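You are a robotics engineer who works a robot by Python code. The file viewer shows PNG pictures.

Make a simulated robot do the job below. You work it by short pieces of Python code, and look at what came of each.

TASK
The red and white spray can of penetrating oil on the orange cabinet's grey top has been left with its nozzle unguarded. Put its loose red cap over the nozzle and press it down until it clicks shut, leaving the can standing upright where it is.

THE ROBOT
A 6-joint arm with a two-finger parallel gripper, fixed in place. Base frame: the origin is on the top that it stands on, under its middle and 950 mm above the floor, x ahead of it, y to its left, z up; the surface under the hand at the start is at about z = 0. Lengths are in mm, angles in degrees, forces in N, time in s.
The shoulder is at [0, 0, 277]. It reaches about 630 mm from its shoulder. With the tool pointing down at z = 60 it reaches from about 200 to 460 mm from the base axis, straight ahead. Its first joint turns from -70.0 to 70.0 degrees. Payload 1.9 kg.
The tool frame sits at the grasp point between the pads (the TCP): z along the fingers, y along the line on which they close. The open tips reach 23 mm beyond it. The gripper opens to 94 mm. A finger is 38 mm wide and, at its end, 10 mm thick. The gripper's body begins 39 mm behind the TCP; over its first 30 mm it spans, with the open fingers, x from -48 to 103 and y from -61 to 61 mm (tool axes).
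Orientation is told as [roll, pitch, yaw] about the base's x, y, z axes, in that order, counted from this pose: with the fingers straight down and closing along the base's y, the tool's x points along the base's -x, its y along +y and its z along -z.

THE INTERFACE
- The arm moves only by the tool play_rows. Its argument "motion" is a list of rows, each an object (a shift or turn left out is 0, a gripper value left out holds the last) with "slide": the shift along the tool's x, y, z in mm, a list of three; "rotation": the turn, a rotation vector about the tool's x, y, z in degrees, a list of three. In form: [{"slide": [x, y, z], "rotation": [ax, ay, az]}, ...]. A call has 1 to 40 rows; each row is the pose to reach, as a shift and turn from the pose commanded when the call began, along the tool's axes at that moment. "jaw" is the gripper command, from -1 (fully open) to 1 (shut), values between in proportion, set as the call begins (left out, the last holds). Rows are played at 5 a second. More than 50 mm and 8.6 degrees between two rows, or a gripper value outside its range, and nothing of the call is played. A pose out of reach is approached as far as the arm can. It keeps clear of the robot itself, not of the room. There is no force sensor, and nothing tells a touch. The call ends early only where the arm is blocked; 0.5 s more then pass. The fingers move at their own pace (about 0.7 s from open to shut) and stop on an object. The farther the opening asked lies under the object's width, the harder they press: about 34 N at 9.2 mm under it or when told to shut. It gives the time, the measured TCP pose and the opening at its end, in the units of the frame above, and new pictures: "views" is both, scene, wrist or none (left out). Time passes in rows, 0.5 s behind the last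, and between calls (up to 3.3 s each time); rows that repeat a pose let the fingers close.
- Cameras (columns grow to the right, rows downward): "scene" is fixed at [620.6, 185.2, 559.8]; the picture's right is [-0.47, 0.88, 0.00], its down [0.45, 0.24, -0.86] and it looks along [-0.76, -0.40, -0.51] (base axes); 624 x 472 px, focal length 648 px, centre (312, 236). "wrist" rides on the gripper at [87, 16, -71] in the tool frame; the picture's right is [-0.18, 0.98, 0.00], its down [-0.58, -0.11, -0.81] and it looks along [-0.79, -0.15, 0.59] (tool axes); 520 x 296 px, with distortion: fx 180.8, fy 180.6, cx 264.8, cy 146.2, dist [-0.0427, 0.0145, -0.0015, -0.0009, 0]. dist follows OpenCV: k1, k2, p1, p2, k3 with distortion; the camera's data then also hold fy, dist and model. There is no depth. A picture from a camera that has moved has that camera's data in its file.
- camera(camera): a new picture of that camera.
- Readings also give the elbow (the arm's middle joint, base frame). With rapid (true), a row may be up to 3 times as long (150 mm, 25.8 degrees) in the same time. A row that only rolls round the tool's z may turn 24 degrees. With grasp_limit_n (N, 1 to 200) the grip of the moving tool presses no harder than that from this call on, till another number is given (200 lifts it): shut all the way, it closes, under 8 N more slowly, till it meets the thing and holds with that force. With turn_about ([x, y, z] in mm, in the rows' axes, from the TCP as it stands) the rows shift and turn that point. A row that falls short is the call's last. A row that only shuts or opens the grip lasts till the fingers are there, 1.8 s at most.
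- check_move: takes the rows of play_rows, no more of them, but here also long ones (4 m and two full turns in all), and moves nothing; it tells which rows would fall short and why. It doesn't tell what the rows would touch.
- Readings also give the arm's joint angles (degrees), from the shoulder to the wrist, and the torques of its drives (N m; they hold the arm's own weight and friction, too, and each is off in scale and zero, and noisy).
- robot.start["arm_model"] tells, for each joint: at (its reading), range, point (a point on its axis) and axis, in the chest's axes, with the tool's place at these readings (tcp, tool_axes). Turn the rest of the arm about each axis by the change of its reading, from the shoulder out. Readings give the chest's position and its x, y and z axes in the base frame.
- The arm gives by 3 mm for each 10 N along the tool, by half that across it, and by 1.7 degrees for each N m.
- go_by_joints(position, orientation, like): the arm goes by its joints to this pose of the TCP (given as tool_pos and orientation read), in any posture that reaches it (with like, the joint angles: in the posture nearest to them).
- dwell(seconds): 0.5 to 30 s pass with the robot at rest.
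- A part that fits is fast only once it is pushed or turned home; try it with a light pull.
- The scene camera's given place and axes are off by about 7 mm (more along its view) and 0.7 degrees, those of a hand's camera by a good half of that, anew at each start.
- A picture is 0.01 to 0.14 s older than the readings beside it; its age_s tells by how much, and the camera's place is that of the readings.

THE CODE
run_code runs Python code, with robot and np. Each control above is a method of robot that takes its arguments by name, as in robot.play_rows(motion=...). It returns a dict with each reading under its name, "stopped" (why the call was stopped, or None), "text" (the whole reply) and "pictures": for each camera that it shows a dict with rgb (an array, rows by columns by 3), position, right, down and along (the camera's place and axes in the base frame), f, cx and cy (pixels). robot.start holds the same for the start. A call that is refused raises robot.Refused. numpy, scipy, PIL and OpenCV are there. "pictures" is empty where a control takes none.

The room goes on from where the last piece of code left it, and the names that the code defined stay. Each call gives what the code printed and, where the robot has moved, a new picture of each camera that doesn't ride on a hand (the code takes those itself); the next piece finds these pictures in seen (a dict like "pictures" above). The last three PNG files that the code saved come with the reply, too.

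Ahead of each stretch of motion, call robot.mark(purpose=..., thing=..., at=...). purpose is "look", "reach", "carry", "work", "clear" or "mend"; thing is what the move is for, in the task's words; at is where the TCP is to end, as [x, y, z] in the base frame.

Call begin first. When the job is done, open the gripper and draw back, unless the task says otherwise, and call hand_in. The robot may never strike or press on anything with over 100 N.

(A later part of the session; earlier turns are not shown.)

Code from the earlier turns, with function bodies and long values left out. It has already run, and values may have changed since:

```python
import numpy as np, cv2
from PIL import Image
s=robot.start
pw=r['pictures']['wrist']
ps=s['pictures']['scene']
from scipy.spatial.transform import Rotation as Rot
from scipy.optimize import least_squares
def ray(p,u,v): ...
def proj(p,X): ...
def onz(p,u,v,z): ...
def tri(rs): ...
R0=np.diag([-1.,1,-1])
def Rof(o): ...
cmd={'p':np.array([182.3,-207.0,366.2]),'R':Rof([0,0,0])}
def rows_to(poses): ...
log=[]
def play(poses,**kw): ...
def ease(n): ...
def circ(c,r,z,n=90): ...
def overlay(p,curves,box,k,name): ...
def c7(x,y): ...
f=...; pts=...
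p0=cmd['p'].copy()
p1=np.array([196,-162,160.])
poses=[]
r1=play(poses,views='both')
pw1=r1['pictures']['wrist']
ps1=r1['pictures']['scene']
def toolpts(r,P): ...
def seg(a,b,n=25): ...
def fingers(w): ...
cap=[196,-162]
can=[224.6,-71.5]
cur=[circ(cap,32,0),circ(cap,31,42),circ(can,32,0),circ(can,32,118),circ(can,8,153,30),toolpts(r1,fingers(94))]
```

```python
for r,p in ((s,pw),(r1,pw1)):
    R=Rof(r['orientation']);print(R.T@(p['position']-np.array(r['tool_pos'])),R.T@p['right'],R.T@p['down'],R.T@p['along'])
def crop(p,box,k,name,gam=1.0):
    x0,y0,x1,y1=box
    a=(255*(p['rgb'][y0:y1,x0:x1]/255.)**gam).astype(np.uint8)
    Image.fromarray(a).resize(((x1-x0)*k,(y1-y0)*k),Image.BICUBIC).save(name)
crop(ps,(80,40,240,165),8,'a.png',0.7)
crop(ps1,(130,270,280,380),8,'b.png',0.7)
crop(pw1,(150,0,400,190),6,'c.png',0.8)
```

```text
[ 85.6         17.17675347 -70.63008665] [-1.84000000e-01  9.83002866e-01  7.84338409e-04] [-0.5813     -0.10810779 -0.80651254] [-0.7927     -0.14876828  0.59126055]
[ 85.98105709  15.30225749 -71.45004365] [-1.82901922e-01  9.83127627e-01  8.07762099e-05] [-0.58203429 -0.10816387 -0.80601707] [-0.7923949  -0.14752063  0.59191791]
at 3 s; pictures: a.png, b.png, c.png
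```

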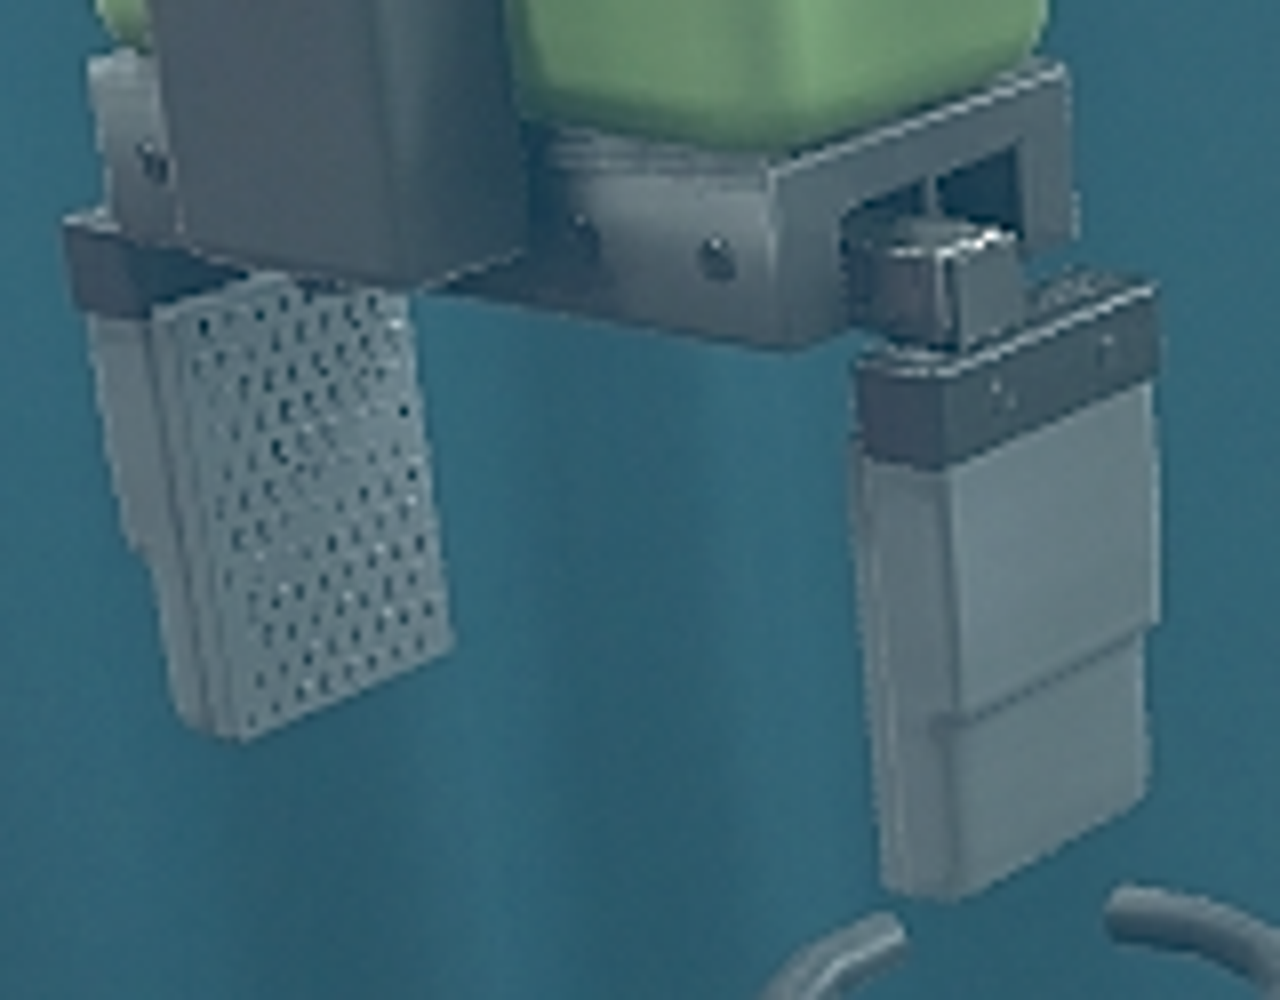

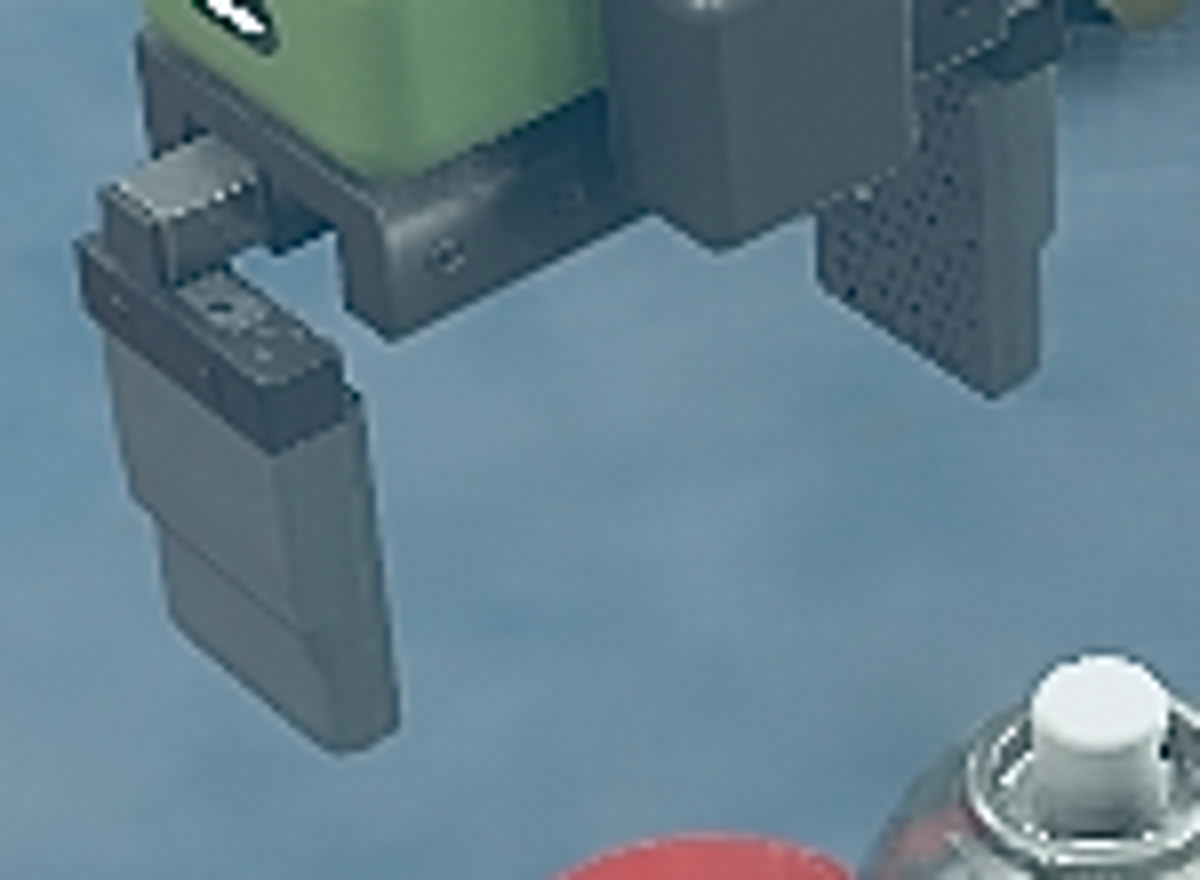

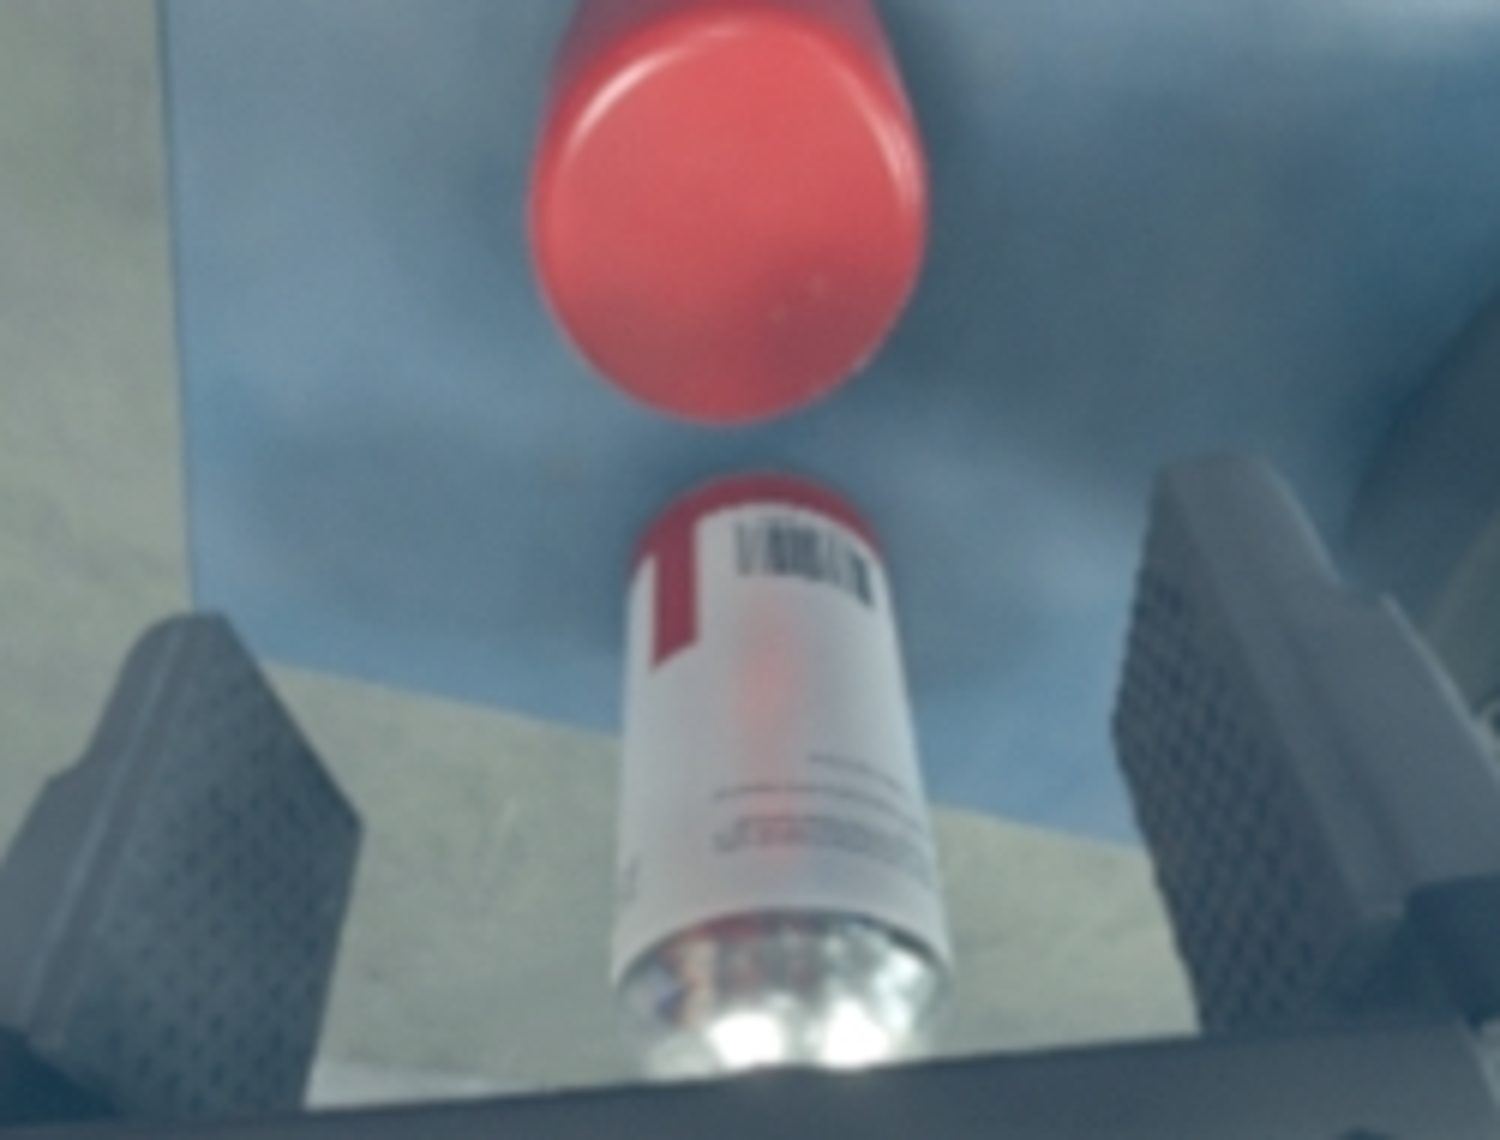

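```python
def px(box,k,pts): return np.array([[box[0]+x/k-.5,box[1]+y/k-.5] for x,y in pts])
# nominal wrist mount
Wp=np.array([86.6,16.2,-71.0]);WR=np.array([[-.1835,.983,0],[-.5817,-.1081,-.8063],[-.7925,-.148,.5916]])
u_,_,v_=np.linalg.svd(WR);WR=u_@v_
SR=np.array([ps['right'],ps['down'],ps['along']]);u_,_,v_=np.linalg.svd(SR);SR=u_@v_
P0=dict(sx=(0,4),sy=(0,4),sz=(0,4),sa=(0,.45),sb=(0,.45),sc=(0,.45),wx=(0,2.3),wy=(0,2.3),wz=(0,2.3),wa=(0,.25),wb=(0,.25),wc=(0,.25),
 g=(48,1.5),hw=(19,.4),zt=(23,.4),th=(9.5,1),cx=(224,20),cy=(-70,20),cR=(32,3),cS=(120,20),cN=(153,20),nR=(7.5,2),
 kx=(192,20),ky=(-165,20),kR=(32,3),kH=(44,10),kr=(4,1.5),tz=(0,.7),bR=(100,20),
 ex=(368,30),ey=(-120,30),ea=(45,20),eb=(135,20))
views={}   # name -> (tool pos, R)
def addview(n,pos,o):
    views[n]=(np.array(pos,float),Rof(o))
    for a in 'xyz':P0[f'{n}{a}']=(0,.4)
    for a in 'abc':P0[f'{n}{a}']=(0,.08)
addview('v0',[182.4,-206.6,366],[0,0,0]);addview('v1',[195.8,-162.2,159.8],[0,.03,73.05])
def tool(q,n):
    p,R=views[n];return p+[q[n+a] for a in 'xyz'],Rot.from_rotvec([q[n+a] for a in 'abc'],degrees=True).as_matrix()@R
def scam(q):
    A=SR@Rot.from_rotvec([q['sa'],q['sb'],q['sc']],degrees=True).as_matrix().T
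    return dict(position=ps['position']+[q['sx'],q['sy'],q['sz']],right=A[0],down=A[1],along=A[2],f=ps['f'],cx=ps['cx']-PXO,cy=ps['cy']-PXO)
def wcam(q,n):
    p,R=tool(q,n);A=WR@Rot.from_rotvec([q['wa'],q['wb'],q['wc']],degrees=True).as_matrix().T@R.T
    return dict(position=p+R@(Wp+[q['wx'],q['wy'],q['wz']]),right=A[0],down=A[1],along=A[2],f=pw['f'],fy=pw['fy'],cx=pw['cx']-PXO,cy=pw['cy']-PXO,dist=pw['dist'])
PXO=0.5
def tp(q,n,P):
    p,R=tool(q,n);return p+np.atleast_2d(P)@R.T
def dcurve(cam,C,pts):
    uv=proj(cam,C);a=uv[:-1];d=uv[1:]-a
    w=pts[:,None]-a[None];t=np.clip((w*d).sum(-1)/(d*d).sum(-1),0,1)
    e=w-t[...,None]*d;D=np.hypot(e[...,0],e[...,1]);i=D.argmin(1);j=np.arange(len(pts))
    return D[j,i]*np.sign(w[j,i,0]*d[i,1]-w[j,i,1]*d[i,0])
from scipy.spatial import ConvexHull
def hull(cam,C):
    uv=proj(cam,C);h=ConvexHull(uv).vertices;return C[np.r_[h,h[0]]]
def cappts(q):
    R,H,r=q['kR'],q['kH'],q['kr']
    return np.vstack([circ((0,0),R,0,120)]+[circ((0,0),R-r+r*np.cos(a),H-r+r*np.sin(a),120) for a in np.linspace(0,np.pi/2,6)])
def canpts(q): return np.vstack([circ((q['cx'],q['cy']),q['cR'],q['tz'],120),circ((q['cx'],q['cy']),q['cR'],q['cS'],120)])
obs=[]
def O(name,f,sig): obs.append((name,f,sig))
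def fing(q,sx,sy,outer=False,z=None): return [sx*q['hw'],sy*(q['g']+(q['th'] if outer else 0)),q['zt'] if z is None else z]
B1=(150,0);Bs0=(80,40);Bs1=(130,270);B7=(170,330);B0=(250,0)
O('wfing',lambda q:(proj(wcam(q,'v1'),tp(q,'v1',[fing(q,1,-1),fing(q,-1,-1),fing(q,1,1),fing(q,-1,1)]))-px(B1,6,[(221,611),(364,826),(1157,461),(1110,733)])).ravel(),.5)
O('wfing2',lambda q:np.r_[dcurve(wcam(q,'v1'),tp(q,'v1',seg(fing(q,-1,-1),fing(q,-1,-1,z=-30))),px(B1,6,[(305,1100)])),dcurve(wcam(q,'v1'),tp(q,'v1',seg(fing(q,-1,1),fing(q,-1,1,z=-30))),px(B1,6,[(1197,1025)]))],.5)
O('s0fing',lambda q:(proj(scam(q),tp(q,'v0',[fing(q,-1,-1),fing(q,1,-1),fing(q,-1,1),fing(q,-1,1,1),fing(q,1,1,1)]))-px(Bs0,8,[(243,742),(455,648),(884,890),(958,903),(1148,795)])).ravel(),.7)
O('s1fing',lambda q:(proj(scam(q),tp(q,'v1',[fing(q,-1,-1),fing(q,-1,-1,1),fing(q,1,-1,1),fing(q,1,1),fing(q,-1,1),fing(q,-1,1,1)]))-px(Bs1,8,[(401,730),(340,762),(170,620),(817,283),(992,402),(1040,370)])).ravel(),.7)
capw=lambda q:cappts(q)+[q['kx'],q['ky'],q['tz']]
def sil(cam,C,pts): return dcurve(cam,hull(cam,C),pts)
O('scap',lambda q:sil(scam(q),capw(q),px(B7,7,[(152,690),(185,738),(240,770),(320,783),(400,771),(465,742),(128,470),(150,407),(200,349),(260,320),(330,309),(400,318),(460,343),(140,590)])),.5)
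O('w1cap',lambda q:sil(wcam(q,'v1'),capw(q),px(B1,6,[(572,10),(545,110),(528,210),(545,300),(600,378),(660,413),(725,425),(800,407),(870,352),(915,280),(930,200),(915,115),(880,15)])),.5)
O('w0cap',lambda q:sil(wcam(q,'v0'),capw(q),px(B0,8,[(190,10),(230,60),(305,86),(380,62),(430,10)])),.5)
O('sshoulder',lambda q:dcurve(scam(q),circ((q['cx'],q['cy']),q['cR'],q['cS']),px(B7,7,[(480,465),(530,510),(600,542),(680,551),(770,533),(850,492),(900,440)])),.5)
O('scan',lambda q:sil(scam(q),canpts(q),px(B7,7,[(461,450),(470,600),(484,800),(498,980),(923,420),(924,600),(925,800),(926,980)])),.5)
O('w1shoulder',lambda q:dcurve(wcam(q,'v1'),circ((q['cx'],q['cy']),q['cR'],q['cS']),px(B1,6,[(635,962),(690,924),(780,905),(870,916),(930,952)])),.5)
O('w1can',lambda q:sil(wcam(q,'v1'),canpts(q),px(B1,6,[(613,950),(617,800),(624,650),(640,540),(690,489),(760,471),(830,487),(880,545),(901,630),(928,790),(950,950)])),.5)
O('snoz',lambda q:(proj(scam(q),[q['cx'],q['cy'],q['cN']])-px(B7,7,[(683,196)])).ravel(),.5)
O('w0noz',lambda q:(proj(wcam(q,'v0'),[q['cx'],q['cy'],q['cN']])-px(B0,8,[(937,232)])).ravel(),.7)
def edge(q,a,L):
    c=np.array([q['ex'],q['ey'],q['tz']]);d=np.array([np.cos(np.radians(q[a])),np.sin(np.radians(q[a])),0]);return seg(c,c+d*L,60)
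O('sedge',lambda q:dcurve(scam(q),edge(q,'ea',-800),px((0,0),2,[(229,420),(243,620),(257,790),(268,935)])),.7)
O('w0edge',lambda q:np.r_[dcurve(wcam(q,'v0'),edge(q,'ea',-250),px(B0,8,[(0,187),(240,362),(440,517)])),dcurve(wcam(q,'v0'),edge(q,'eb',200),px(B0,8,[(530,512),(700,330)]))],.5)
O('w1edge',lambda q:np.r_[dcurve(wcam(q,'v1'),edge(q,'ea',-250),px(B1,6,[(158,10),(175,300),(194,590)])),dcurve(wcam(q,'v1'),edge(q,'eb',400),px(B1,6,[(280,662),(600,733),(950,807),(1130,845)]))],.5)
O('sbase',lambda q:dcurve(scam(q),circ((0,0),q['bR'],q['tz']),px((0,0),2,[(685,760),(720,805),(780,833),(830,839),(890,829),(940,800),(959,770)])),1.2)
Q={}
def fit(show=True):
    global Q
    ks=list(P0);m=np.array([P0[k][0] for k in ks],float);sg=np.array([P0[k][1] for k in ks],float)
    x0=np.array([Q.get(k,P0[k][0]) for k in ks],float)
    def res(x):
        q=dict(zip(ks,x));return np.concatenate([f(q)/s_ for _,f,s_ in obs]+[(x-m)/sg])
    f=least_squares(res,x0,x_scale=np.minimum(sg,2),loss='soft_l1',f_scale=2,max_nfev=30)
    Q=dict(zip(ks,f.x));sd=np.sqrt(np.diag(np.linalg.inv(f.jac.T@f.jac)))
    if show:
        print(', '.join(f'{k}={Q[k]:.2f}±{e:.2f}' for k,e in zip(ks,sd) if not k.startswith('v')))
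        for n,g,_ in obs: print(n,np.round(np.sqrt((g(Q)**2).mean()),2),end='; ')
        print('cost',f.cost)
fit()
```

```text
sx=6.47±1.99, sy=4.39±2.10, sz=2.49±1.91, sa=-0.18±0.14, sb=0.85±0.17, sc=0.18±0.17, wx=-2.81±0.60, wy=-0.63±0.41, wz=3.26±0.63, wa=0.07±0.10, wb=-0.07±0.13, wc=0.12±0.15, g=47.73±0.28, hw=18.68±0.17, zt=22.99±0.37, th=9.46±0.43, cx=224.63±0.52, cy=-70.48±0.52, cR=32.32±0.16, cS=125.97±0.58, cN=158.71±0.79, nR=7.50±2.00, kx=188.09±0.47, ky=-164.71±0.48, kR=32.68±0.26, kH=44.12±1.14, kr=4.98±1.52, tz=0.12±0.57, bR=87.73±0.94, ex=371.72±1.07, ey=-121.80±1.01, ea=44.81±0.19, eb=135.12±0.37
wfing 0.21; wfing2 0.2; s0fing 0.3; s1fing 0.31; scap 0.4; w1cap 0.31; w0cap 0.2; sshoulder 0.41; scan 0.12; w1shoulder 0.64; w1can 0.55; snoz 0.07; w0noz 0.22; sedge 0.38; w0edge 0.39; w1edge 0.18; sbase 1.11; cost 34.2052881614904
at 3 s; pictures: none, as the robot has not moved
```

```python
robot.mark(purpose='reach',thing='red cap',at=[188.1,-164.7,30])
p0=cmd['p'].copy();p1=np.array([188.2,-164.6,30.])
poses=[]
for e in ease(9):
    p=p0+(p1-p0)*e; h=min(1,e*1.6); h=h*h*(3-2*h); p[:2]=(p0+(p1-p0)*h)[:2]
    poses.append((p,Rof([0,0,73])))
r2=play(poses,views='both')
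pw2=r2['pictures']['wrist'];ps2=r2['pictures']['scene']
R=Rof(r2['orientation']);print(pw2['position']-R@Wp)
addview('v2',(np.array(r2['tool_pos'])+pw2['position']-R@Wp+cmd['p'])/3,r2['orientation'])
for k in P0: Q.setdefault(k,P0[k][0])
def ov(p,cam,curves,box,k,name): overlay({**cam,'rgb':p['rgb']},curves,box,k,name)
cam=wcam(Q,'v2');ov(pw2,cam,[hull(cam,capw(Q)),hull(cam,canpts(Q)),tp(Q,'v2',fingers(2*Q['g']))],(140,0,400,200),6,'a.png')
cam=scam(Q);ov(ps2,cam,[hull(cam,capw(Q)),tp(Q,'v2',fingers(2*Q['g']))],(130,290,320,472),6,'b.png')
```

```text
time_s: 5.4
tool_pos: [188.2, -163.9, 30.0]
orientation: [0.0, 0.0, 73.1]
gripper_width: 94.0
joint angles: [41.1, 56.3, 0.0, 124.3, -1.2, -0.6, -112.6]
joint torques: [-0.28, -5.34, -0.04, -0.81, 0.09, -0.05, -0.03]
elbow: [169.2, -147.4, 399.5]
joints allow a turn about the tool's z of: [360.0, -170.0]
chest position: [0.1, -0.4, 277.7]
chest axes: [[1.0, 0.0, 0.0], [0.0, 1.0, 0.0], [0.0, 0.0, 1.0]]
stopped None cmd [ 188.2 -164.6   30. ]
[ 187.97519003 -163.34931916   29.8       ]
at 5 s; pictures: scene, a.png, b.png
```

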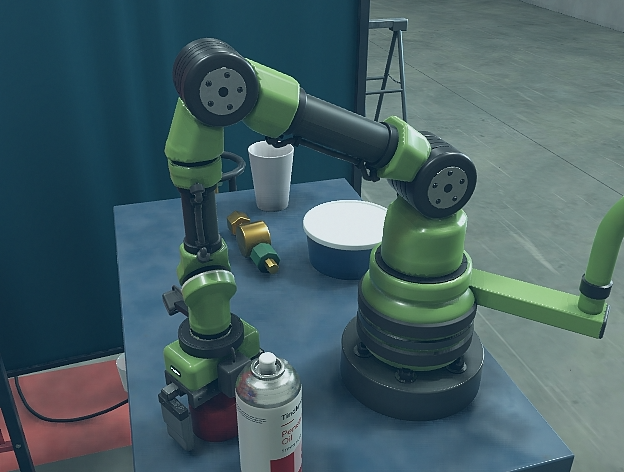

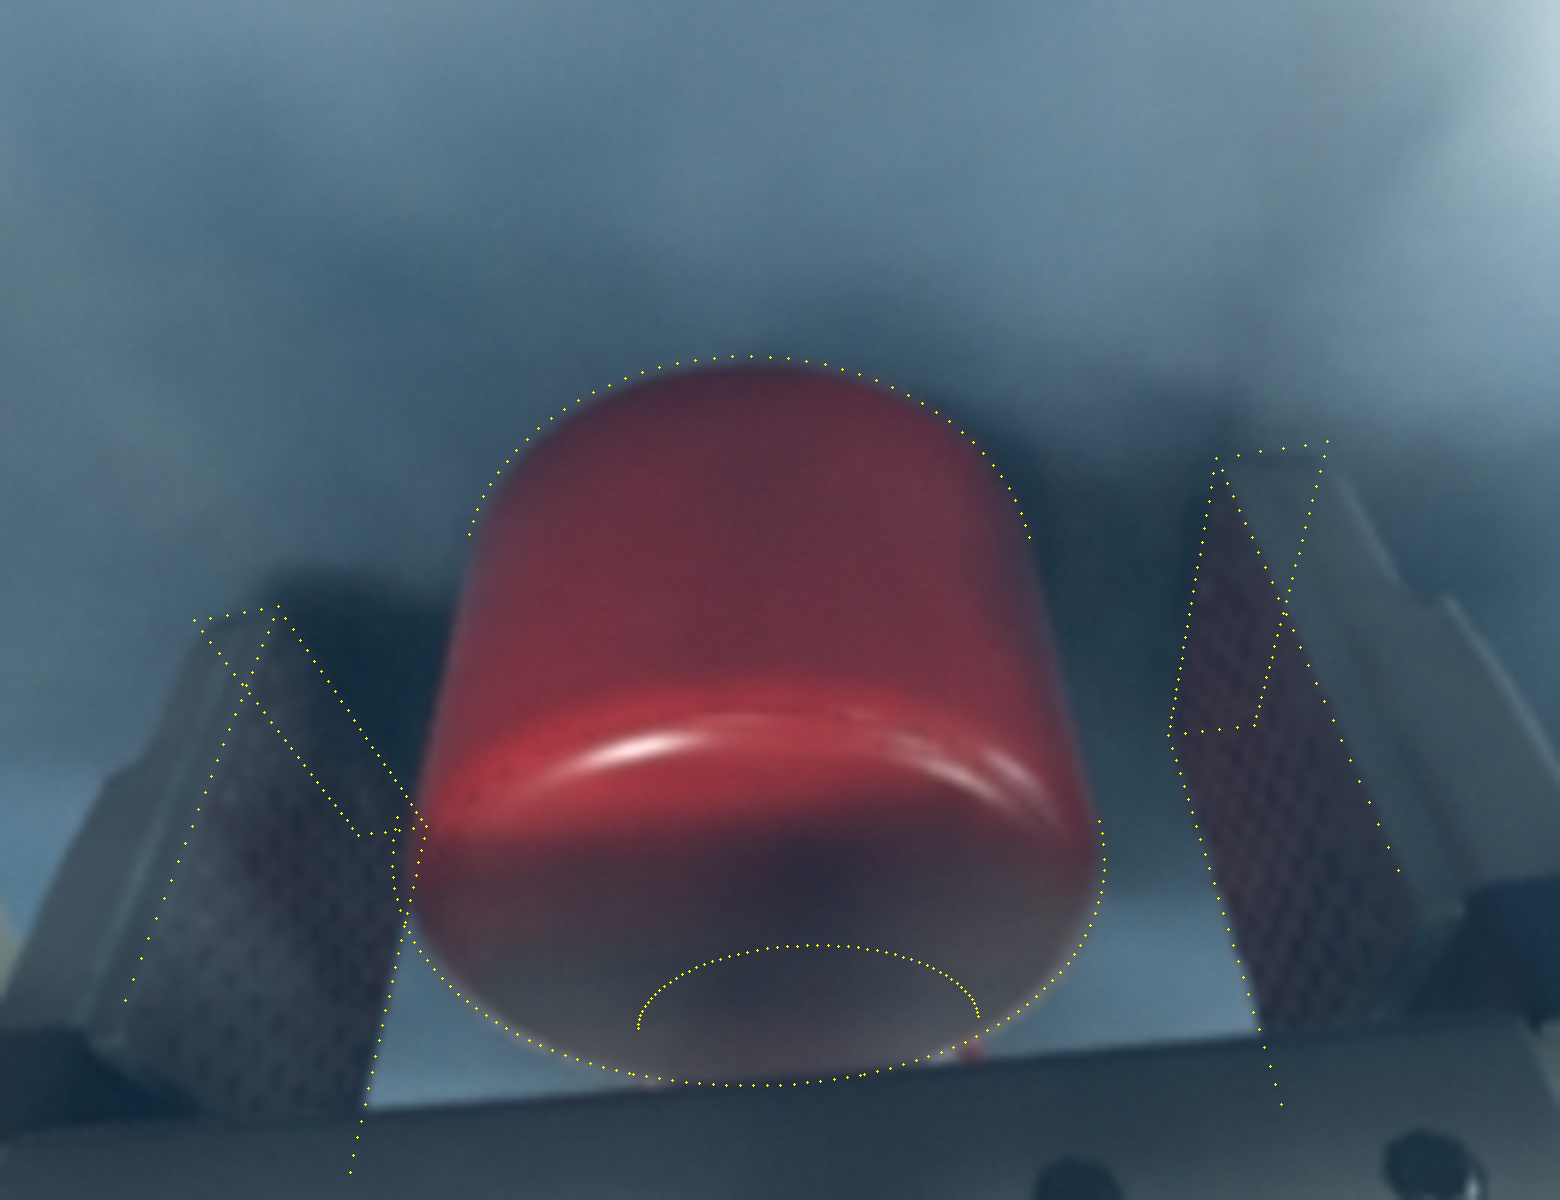

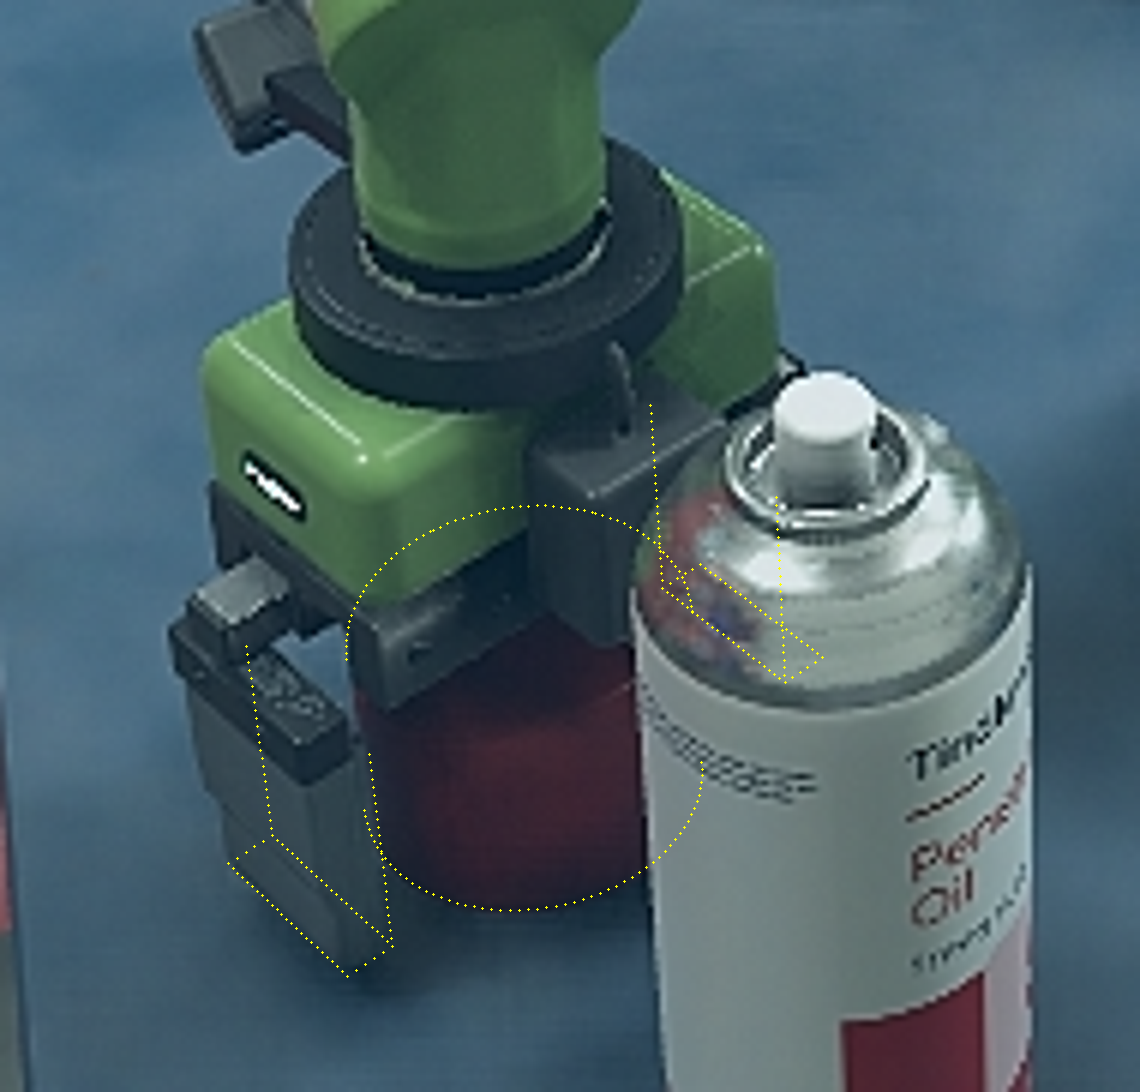

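```python
robot.mark(purpose='reach',thing='red cap',at=[188.2,-164.6,30])
r3=play([(cmd['p'].copy(),cmd['R'])],jaw=1,views='both')
pw3=r3['pictures']['wrist'];ps3=r3['pictures']['scene']
crop(pw3,(140,0,400,200),6,'a.png',0.8)
from scipy.interpolate import CubicSpline
def bez(P,n=400):
    from math import comb
    P=np.array(P,float);t=np.linspace(0,1,n)[:,None];m=len(P)-1
    return sum(comb(m,i)*t**i*(1-t)**(m-i)*P[i] for i in range(m+1))
A=cmd['p'].copy();Bt=np.array([224.6,-70.5,198.])
C=bez([A,A+[0,0,110],A+[0,0,190],A+[0,0,200],Bt+[0,0,28],Bt])
L=np.r_[0,np.cumsum(np.linalg.norm(np.diff(C,axis=0),axis=1))]
carry=[]
for e in ease(16):
    p=np.array([np.interp(e*L[-1],L,C[:,i]) for i in range(3)])
    h=np.linalg.norm(p[:2]-A[:2])/np.linalg.norm(Bt[:2]-A[:2])
    carry.append((p,Rof([0,0,73+24*h])))
    print(np.round(p,1),round(73+24*h,1),'dist',round(np.hypot(*(p[:2]-Bt[:2])),1),'cap bottom',round(p[2]-30,1))
print(robot.check_move(motion=rows_to(carry))['text'])
```

```text
time_s: 6.4
tool_pos: [188.2, -163.9, 29.9]
orientation: [-0.1, 0.0, 73.1]
gripper_width: 65.1
joint angles: [41.1, 56.3, 0.0, 124.2, -1.2, -0.7, -112.6]
joint torques: [-0.36, -5.75, -0.31, -0.54, 0.04, 0.01, 0.0]
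elbow: [169.2, -147.4, 399.5]
joints allow a turn about the tool's z of: [360.0, -170.0]
chest position: [0.1, -0.4, 277.7]
chest axes: [[1.0, 0.0, 0.0], [0.0, 1.0, 0.0], [0.0, 0.0, 1.0]]
stopped None cmd [ 188.2 -164.6   30. ]
[ 188.2 -164.6   32.6] 73.0 dist 100.9 cap bottom 2.6
[ 188.2 -164.6   40.4] 73.0 dist 100.9 cap bottom 10.4
[ 188.2 -164.6   53. ] 73.0 dist 100.9 cap bottom 23.0
[ 188.2 -164.6   69.9] 73.0 dist 100.9 cap bottom 39.9
[ 188.2 -164.5   90.6] 73.0 dist 100.8 cap bottom 60.6
[ 188.3 -164.2  114.1] 73.1 dist 100.5 cap bottom 84.1
[ 188.7 -163.4  139.6] 73.3 dist 99.6 cap bottom 109.6
[ 189.6 -161.   166.1] 73.9 dist 97.0 cap bottom 136.1
[ 192.  -154.7  191.7] 75.5 dist 90.3 cap bottom 161.7
[ 197.7 -140.   211.3] 79.3 dist 74.5 cap bottom 181.3
[ 205.7 -119.3  218.5] 84.6 dist 52.3 cap bottom 188.5
[ 213.2 -100.1  217.7] 89.5 dist 31.7 cap bottom 187.7
[219.  -84.9 213.3] 93.3 dist 15.4 cap bottom 183.3
[222.9 -74.8 206.9] 95.9 dist 4.6 cap bottom 176.9
[224.5 -70.8 200.6] 96.9 dist 0.4 cap bottom 170.6
[224.6 -70.5 198. ] 97.0 dist 0.0 cap bottom 168.0
every row is in reach
at 6 s; pictures: scene, a.png
```

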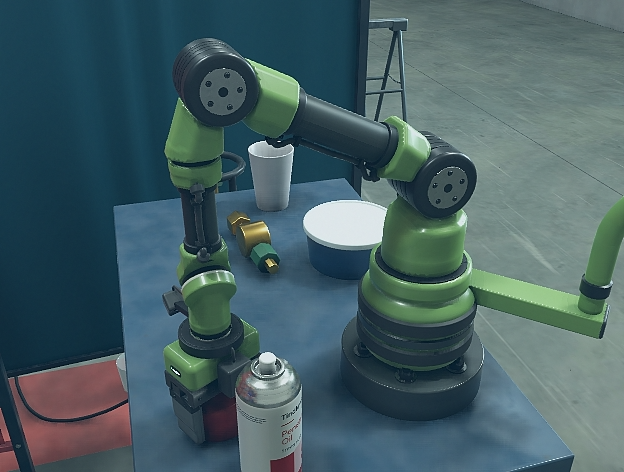

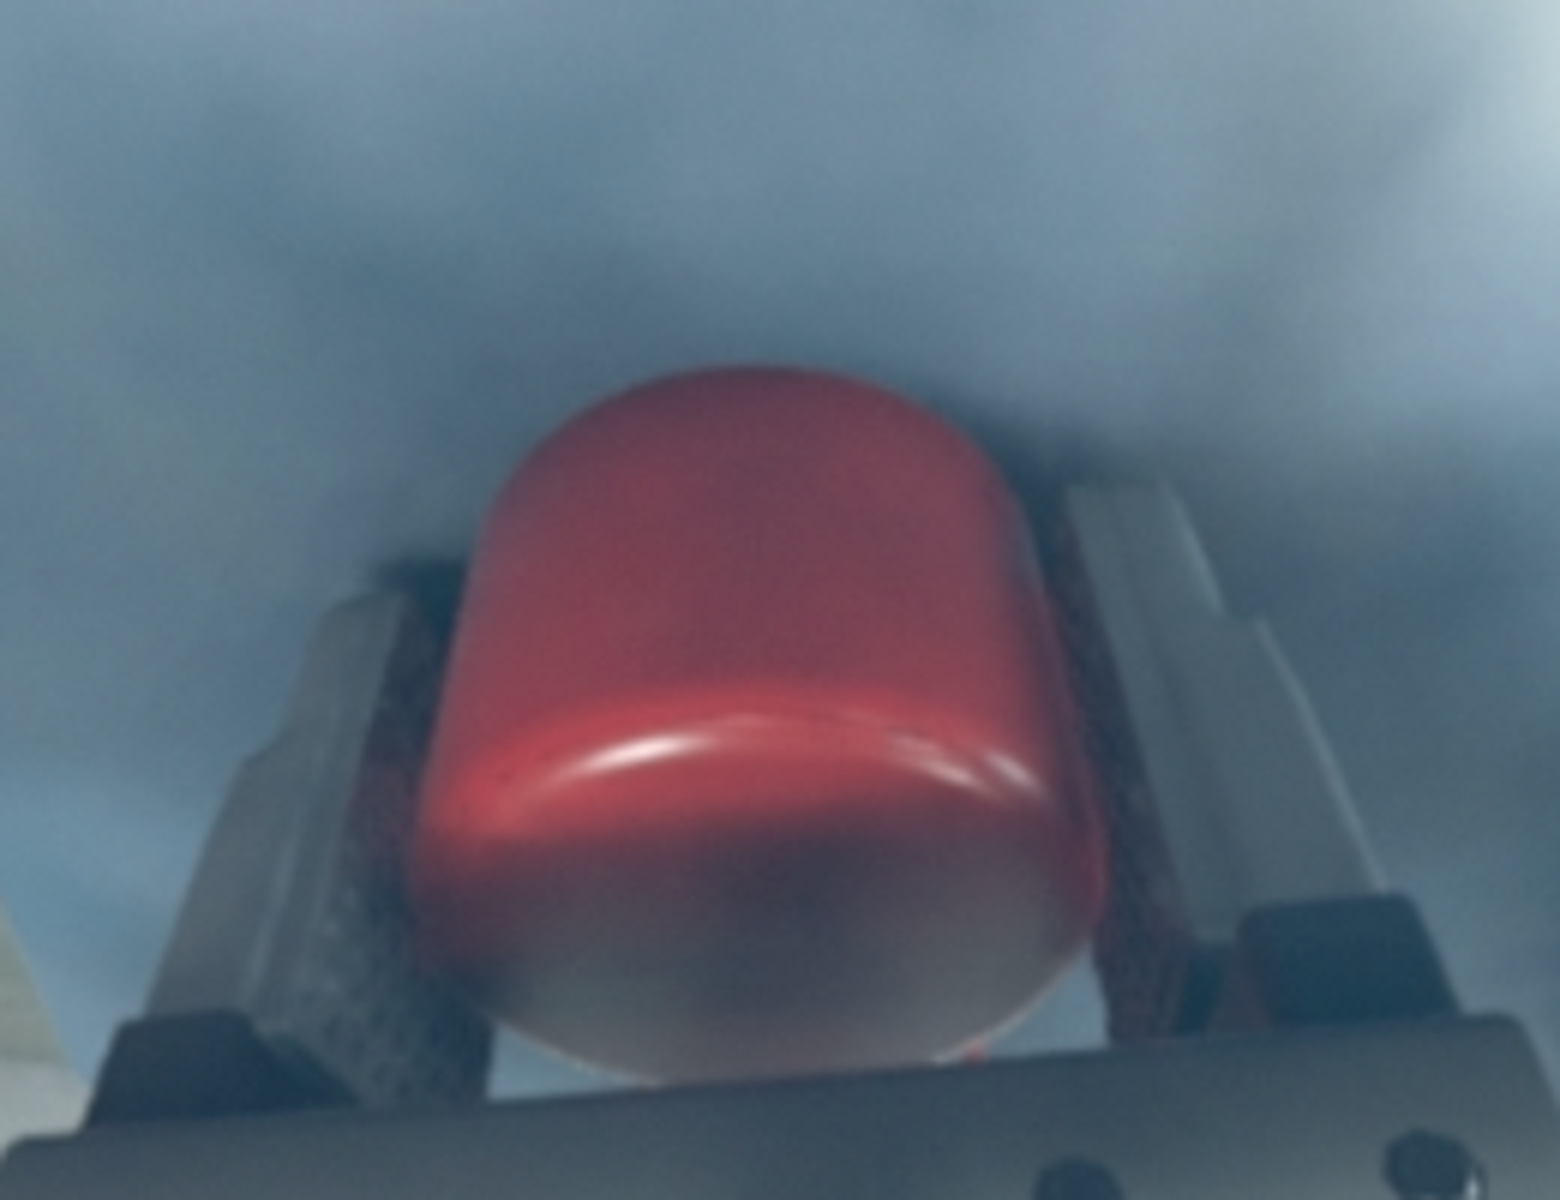

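```python
robot.mark(purpose='carry',thing='red cap',at=[224.6,-70.5,198])
r4=play(carry,views='both')
pw4=r4['pictures']['wrist'];ps4=r4['pictures']['scene']
R=Rof(r4['orientation']);print(pw4['position']-R@Wp)
addview('v4',(np.array(r4['tool_pos'])+pw4['position']-R@Wp)/2,r4['orientation'])
for k in P0: Q.setdefault(k,P0[k][0])
crop(pw4,(170,0,360,190),7,'a.png',0.8)
crop(ps4,(190,270,340,472),6,'b.png',0.7)
```

```text
time_s: 10.1
tool_pos: [225.6, -70.7, 197.6]
orientation: [0.1, -0.1, 97.0]
gripper_width: 65.1
joint angles: [17.3, 17.2, 0.0, 127.5, -10.8, 41.1, -124.8]
joint torques: [-0.38, -3.93, -0.12, -2.73, 0.08, -0.07, 0.06]
elbow: [95.0, -29.2, 515.5]
joints allow a turn about the tool's z of: [290.0, -40.0]
chest position: [0.1, -0.4, 277.7]
chest axes: [[1.0, 0.0, 0.0], [0.0, 1.0, 0.0], [0.0, 0.0, 1.0]]
stopped None cmd [224.6 -70.5 198. ]
[226.18725162 -69.96341223 198.62308744]
at 10 s; pictures: scene, a.png, b.png
```

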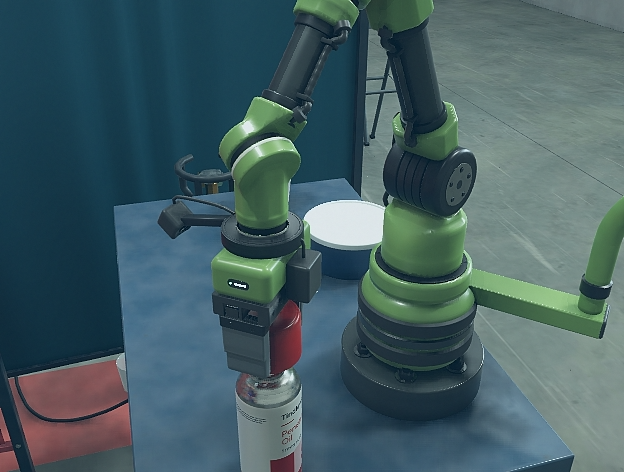

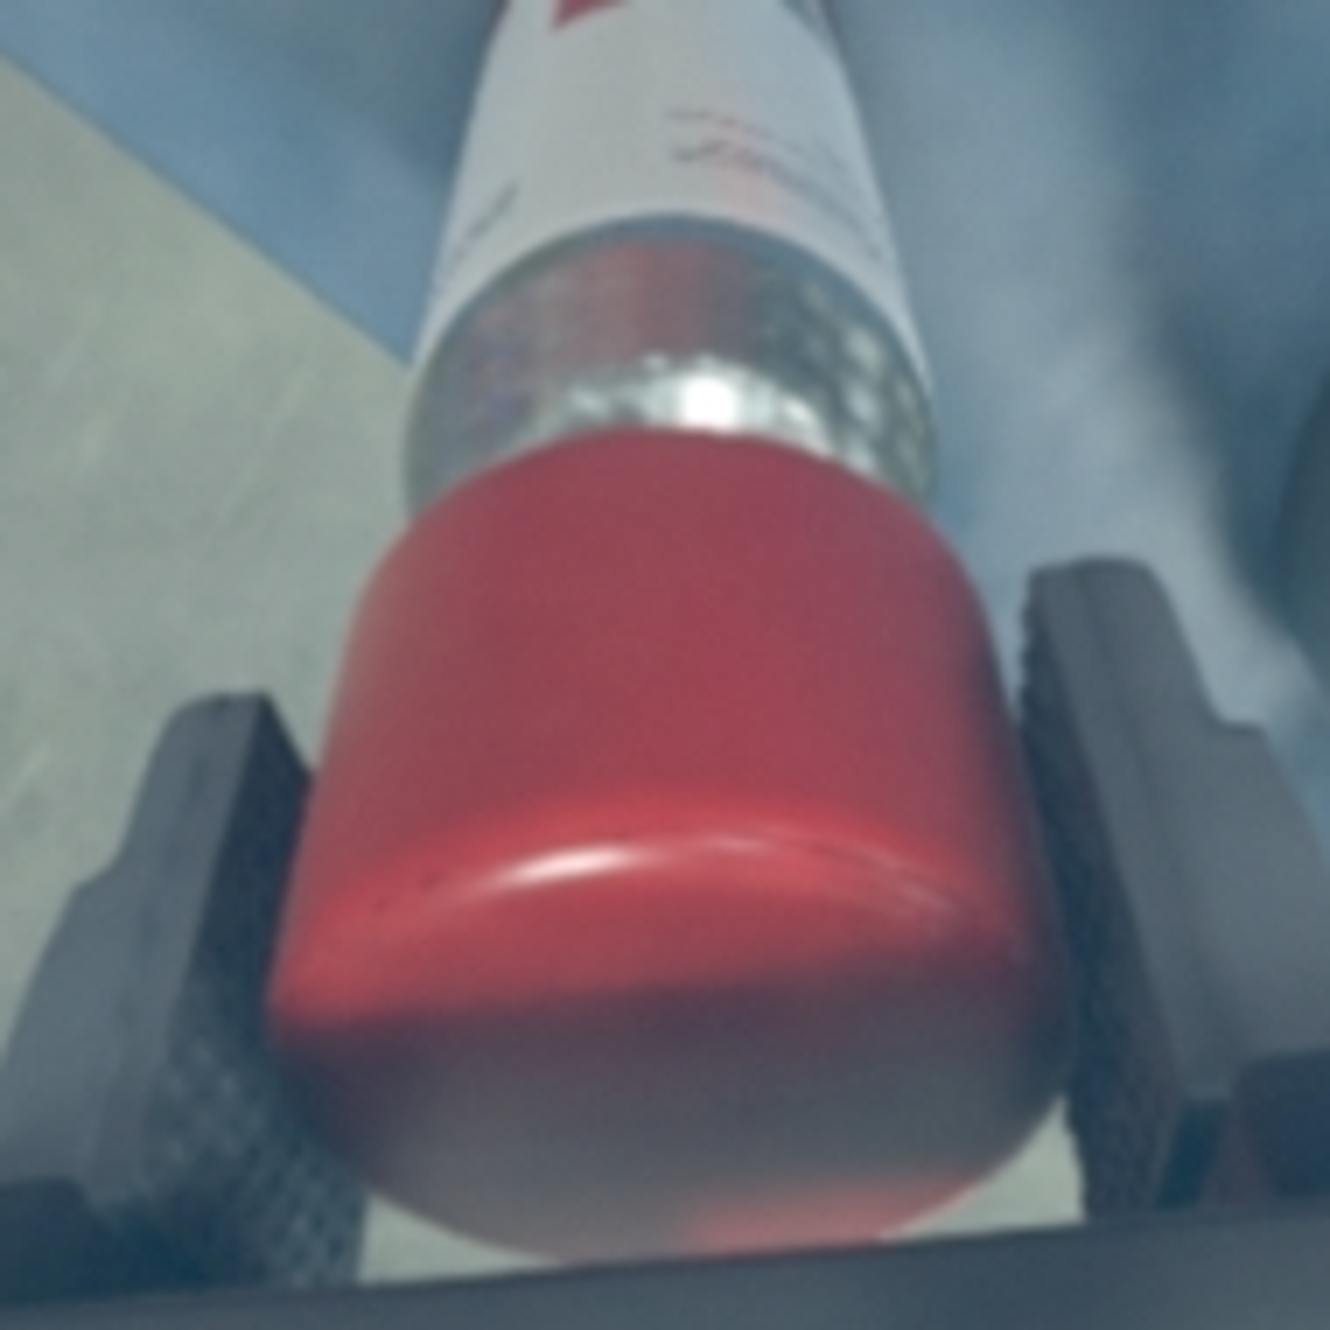

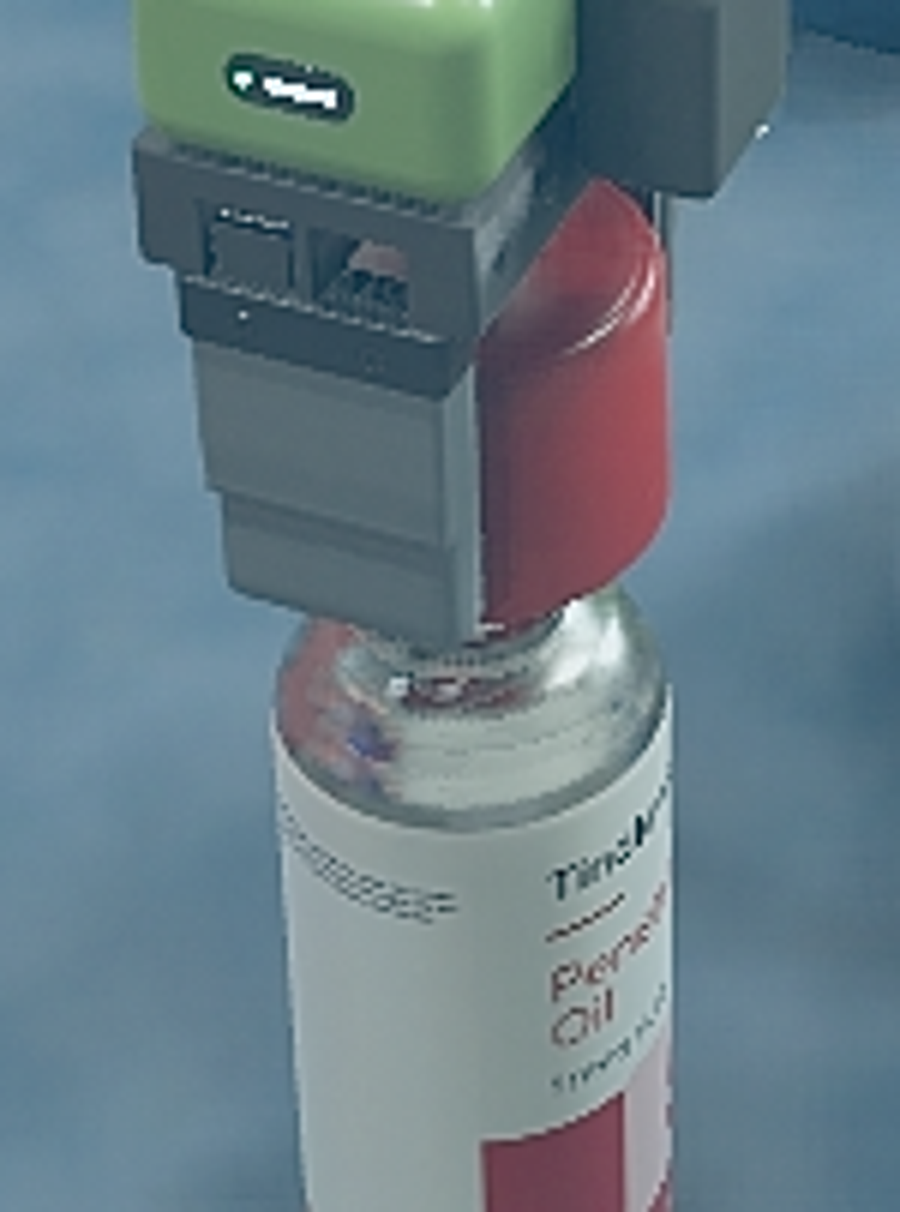

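```python
from scipy.ndimage import map_coordinates, gaussian_filter
def snap(p,cam,C,pts,rng=1.6,sm=0.5):
    # move picked points to the strongest colour edge along the model curve's normal
    uv=proj(cam,C);img=np.dstack([gaussian_filter(p['rgb'][...,i].astype(float),sm) for i in range(3)])
    out=[]
    for q in pts:
        a=uv[:-1];d=uv[1:]-a;w=q-a;t=np.clip((w*d).sum(1)/(d*d).sum(1),0,1);i=np.hypot(*(w-t[:,None]*d).T).argmin()
        tg=d[i]/np.linalg.norm(d[i]);n=np.array([-tg[1],tg[0]]);ss=np.arange(-rng,rng+.01,.05)
        def samp(o): 
            return np.mean([[map_coordinates(img[...,c],[q[1]+(ss+o)*n[1]+j*tg[1],q[0]+(ss+o)*n[0]+j*tg[0]],order=3,mode='nearest') for c in range(3)] for j in(-1.5,-.5,.5,1.5)],axis=0)
        g=np.linalg.norm(samp(.5)-samp(-.5),axis=0);k=g.argmax()
        out.append(q+ss[k]*n if 0<k<len(ss)-1 else q)
    return np.array(out)
P0.update(hx=(0.7,2),hy=(0,.3),hz=(30,.7),ha=(0,.3),hb=(0,.7),kT=(0,.5))
for k in P0: Q.setdefault(k,P0[k][0])
def cappts(q):
    R,H,r=q['kR'],q['kH'],q['kr'];Rt=R-q['kT']
    return np.vstack([circ((0,0),R,0,120)]+[circ((0,0),Rt-r+r*np.cos(a),H-r+r*np.sin(a),120) for a in np.linspace(0,np.pi/2,6)])
def held(q,n):
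    c=cappts(q)*[1,1,-1]+[0,0,22]
    c=Rot.from_rotvec([q['ha'],q['hb'],0],degrees=True).apply(c)+[q['hx'],q['hy'],q['hz']-22]
    return tp(q,n,c)
B4=(170,0);Bs4=(190,270)
cam=wcam(Q,'v4');sc=scam(Q)
a1=snap(pw4,cam,hull(cam,held(Q,'v4')),px(B4,7,[(285,930),(310,795),(335,690),(365,597),(410,527),(470,476),(560,439),(660,427),(760,439),(850,470),(930,527),(980,600),(1005,690),(380,1195),(450,1232),(520,1256),(910,1222),(980,1182),(1040,1125)]))
a2=snap(pw4,cam,hull(cam,canpts(Q)),px(B4,7,[(497,25),(473,100),(452,180),(434,260),(418,335),(845,70),(870,160),(895,250),(920,340)]))
a3=snap(pw4,cam,circ((Q['cx'],Q['cy']),Q['cR'],Q['cS']),px(B4,7,[(440,358),(490,290),(560,238),(620,217),(680,211),(740,220),(800,247),(860,296),(905,360)]))
a4=snap(ps4,sc,hull(sc,held(Q,'v4')),px(Bs4,6,[(669,370),(670,430),(670,490),(655,540),(625,572)]))
a5=snap(ps4,sc,hull(sc,canpts(Q)),px(Bs4,6,[(272,740),(280,850),(290,980),(300,1100),(307,1190),(672,720),(672,850),(673,980),(674,1100)]))
a6=snap(ps4,sc,circ((Q['cx'],Q['cy']),Q['cR'],Q['cS']),px(Bs4,6,[(295,765),(340,803),(400,826),(470,833),(540,820),(600,790),(650,740)]))
O('w4cap',lambda q:sil(wcam(q,'v4'),held(q,'v4'),a1),.35)
O('w4can',lambda q:sil(wcam(q,'v4'),canpts(q),a2),.35)
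O('w4sh',lambda q:dcurve(wcam(q,'v4'),circ((q['cx'],q['cy']),q['cR'],q['cS']),a3),.35)
O('s4cap',lambda q:sil(scam(q),held(q,'v4'),a4),.35)
O('s4can',lambda q:sil(scam(q),canpts(q),a5),.35)
O('s4sh',lambda q:dcurve(scam(q),circ((q['cx'],q['cy']),q['cR'],q['cS']),a6),.35)
P0['g2']=(33,1);Q['g2']=33
def fing2(q,sx,sy,outer=False): return [sx*q['hw'],sy*(q['g2']+(q['th'] if outer else 0)),q['zt']]
O('w4fing',lambda q:(proj(wcam(q,'v4'),tp(q,'v4',[fing2(q,1,-1),fing2(q,1,1)]))-px(B4,7,[(268,690),(1031,569)])).ravel(),.5)
O('s4fing',lambda q:(proj(scam(q),tp(q,'v4',[fing2(q,1,-1,1),fing2(q,-1,-1,1)]))-px(Bs4,6,[(230,590),(455,652)])).ravel(),.8)
O('w4edge',lambda q:dcurve(wcam(q,'v4'),edge(q,'ea',-300),px(B4,7,[(10,60),(200,208),(400,362)])),.5)
cam2=wcam(Q,'v2')
a7=snap(pw2,cam2,hull(cam2,capw(Q)),px((140,0),6,[(440,700),(465,590),(510,475),(590,403),(670,372),(750,362),(840,375),(920,410),(990,475),(1035,570),(1070,690),(1100,840),(1085,940),(1020,1005),(470,1000),(560,1052)]))
O('w2cap',lambda q:sil(wcam(q,'v2'),capw(q),a7),.4)
fit()
def report(n):
    c=held(Q,n)[:119].mean(0);print('cap rim centre',c.round(2),'offset from can',(c[:2]-[Q['cx'],Q['cy']]).round(2),'tool',tool(Q,n)[0].round(2))
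report('v4')
cam=wcam(Q,'v4');sc=scam(Q);sh=circ((Q['cx'],Q['cy']),Q['cR'],Q['cS'])
ov(pw4,cam,[hull(cam,held(Q,'v4')),sh],(170,0,360,190),6,'a.png')
ov(ps4,sc,[hull(sc,held(Q,'v4')),sh],(190,270,340,472),6,'b.png')
```

```text
sx=5.31±1.63, sy=6.06±1.73, sz=4.09±1.50, sa=-0.10±0.11, sb=0.76±0.13, sc=0.41±0.15, wx=-2.84±0.41, wy=-0.96±0.34, wz=2.48±0.46, wa=-0.19±0.09, wb=0.15±0.11, wc=0.20±0.14, g=47.86±0.21, hw=18.60±0.15, zt=22.84±0.34, th=9.24±0.39, cx=224.83±0.36, cy=-70.12±0.35, cR=32.52±0.11, cS=126.13±0.48, cN=159.02±0.74, nR=7.50±2.00, kx=188.12±0.33, ky=-164.19±0.36, kR=32.75±0.14, kH=44.26±0.62, kr=4.27±1.06, tz=-0.41±0.46, bR=87.42±0.89, ex=364.89±3.41, ey=-106.83±3.30, ea=48.41±1.16, eb=136.54±0.57, hx=-0.23±0.27, hy=0.13±0.15, hz=30.01±0.40, ha=0.10±0.26, hb=-0.23±0.51, kT=0.47±0.19, g2=33.35±0.29
wfing 0.21; wfing2 0.61; s0fing 0.26; s1fing 0.43; scap 0.43; w1cap 0.43; w0cap 0.42; sshoulder 0.46; scan 0.28; w1shoulder 0.69; w1can 0.55; snoz 0.12; w0noz 0.7; sedge 9.81; w0edge 2.52; w1edge 4.74; sbase 1.23; w4cap 0.18; w4can 0.46; w4sh 0.31; s4cap 0.28; s4can 0.28; s4sh 0.25; w4fing 0.5; s4fing 0.85; w4edge 72.7; w2cap 0.3; cost 1058.5718012731575
cap rim centre [225.29 -70.17 168.31] offset from can [ 0.46 -0.06] tool [225.46 -70.4  198.32]
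at 10 s; pictures: a.png, b.png
```

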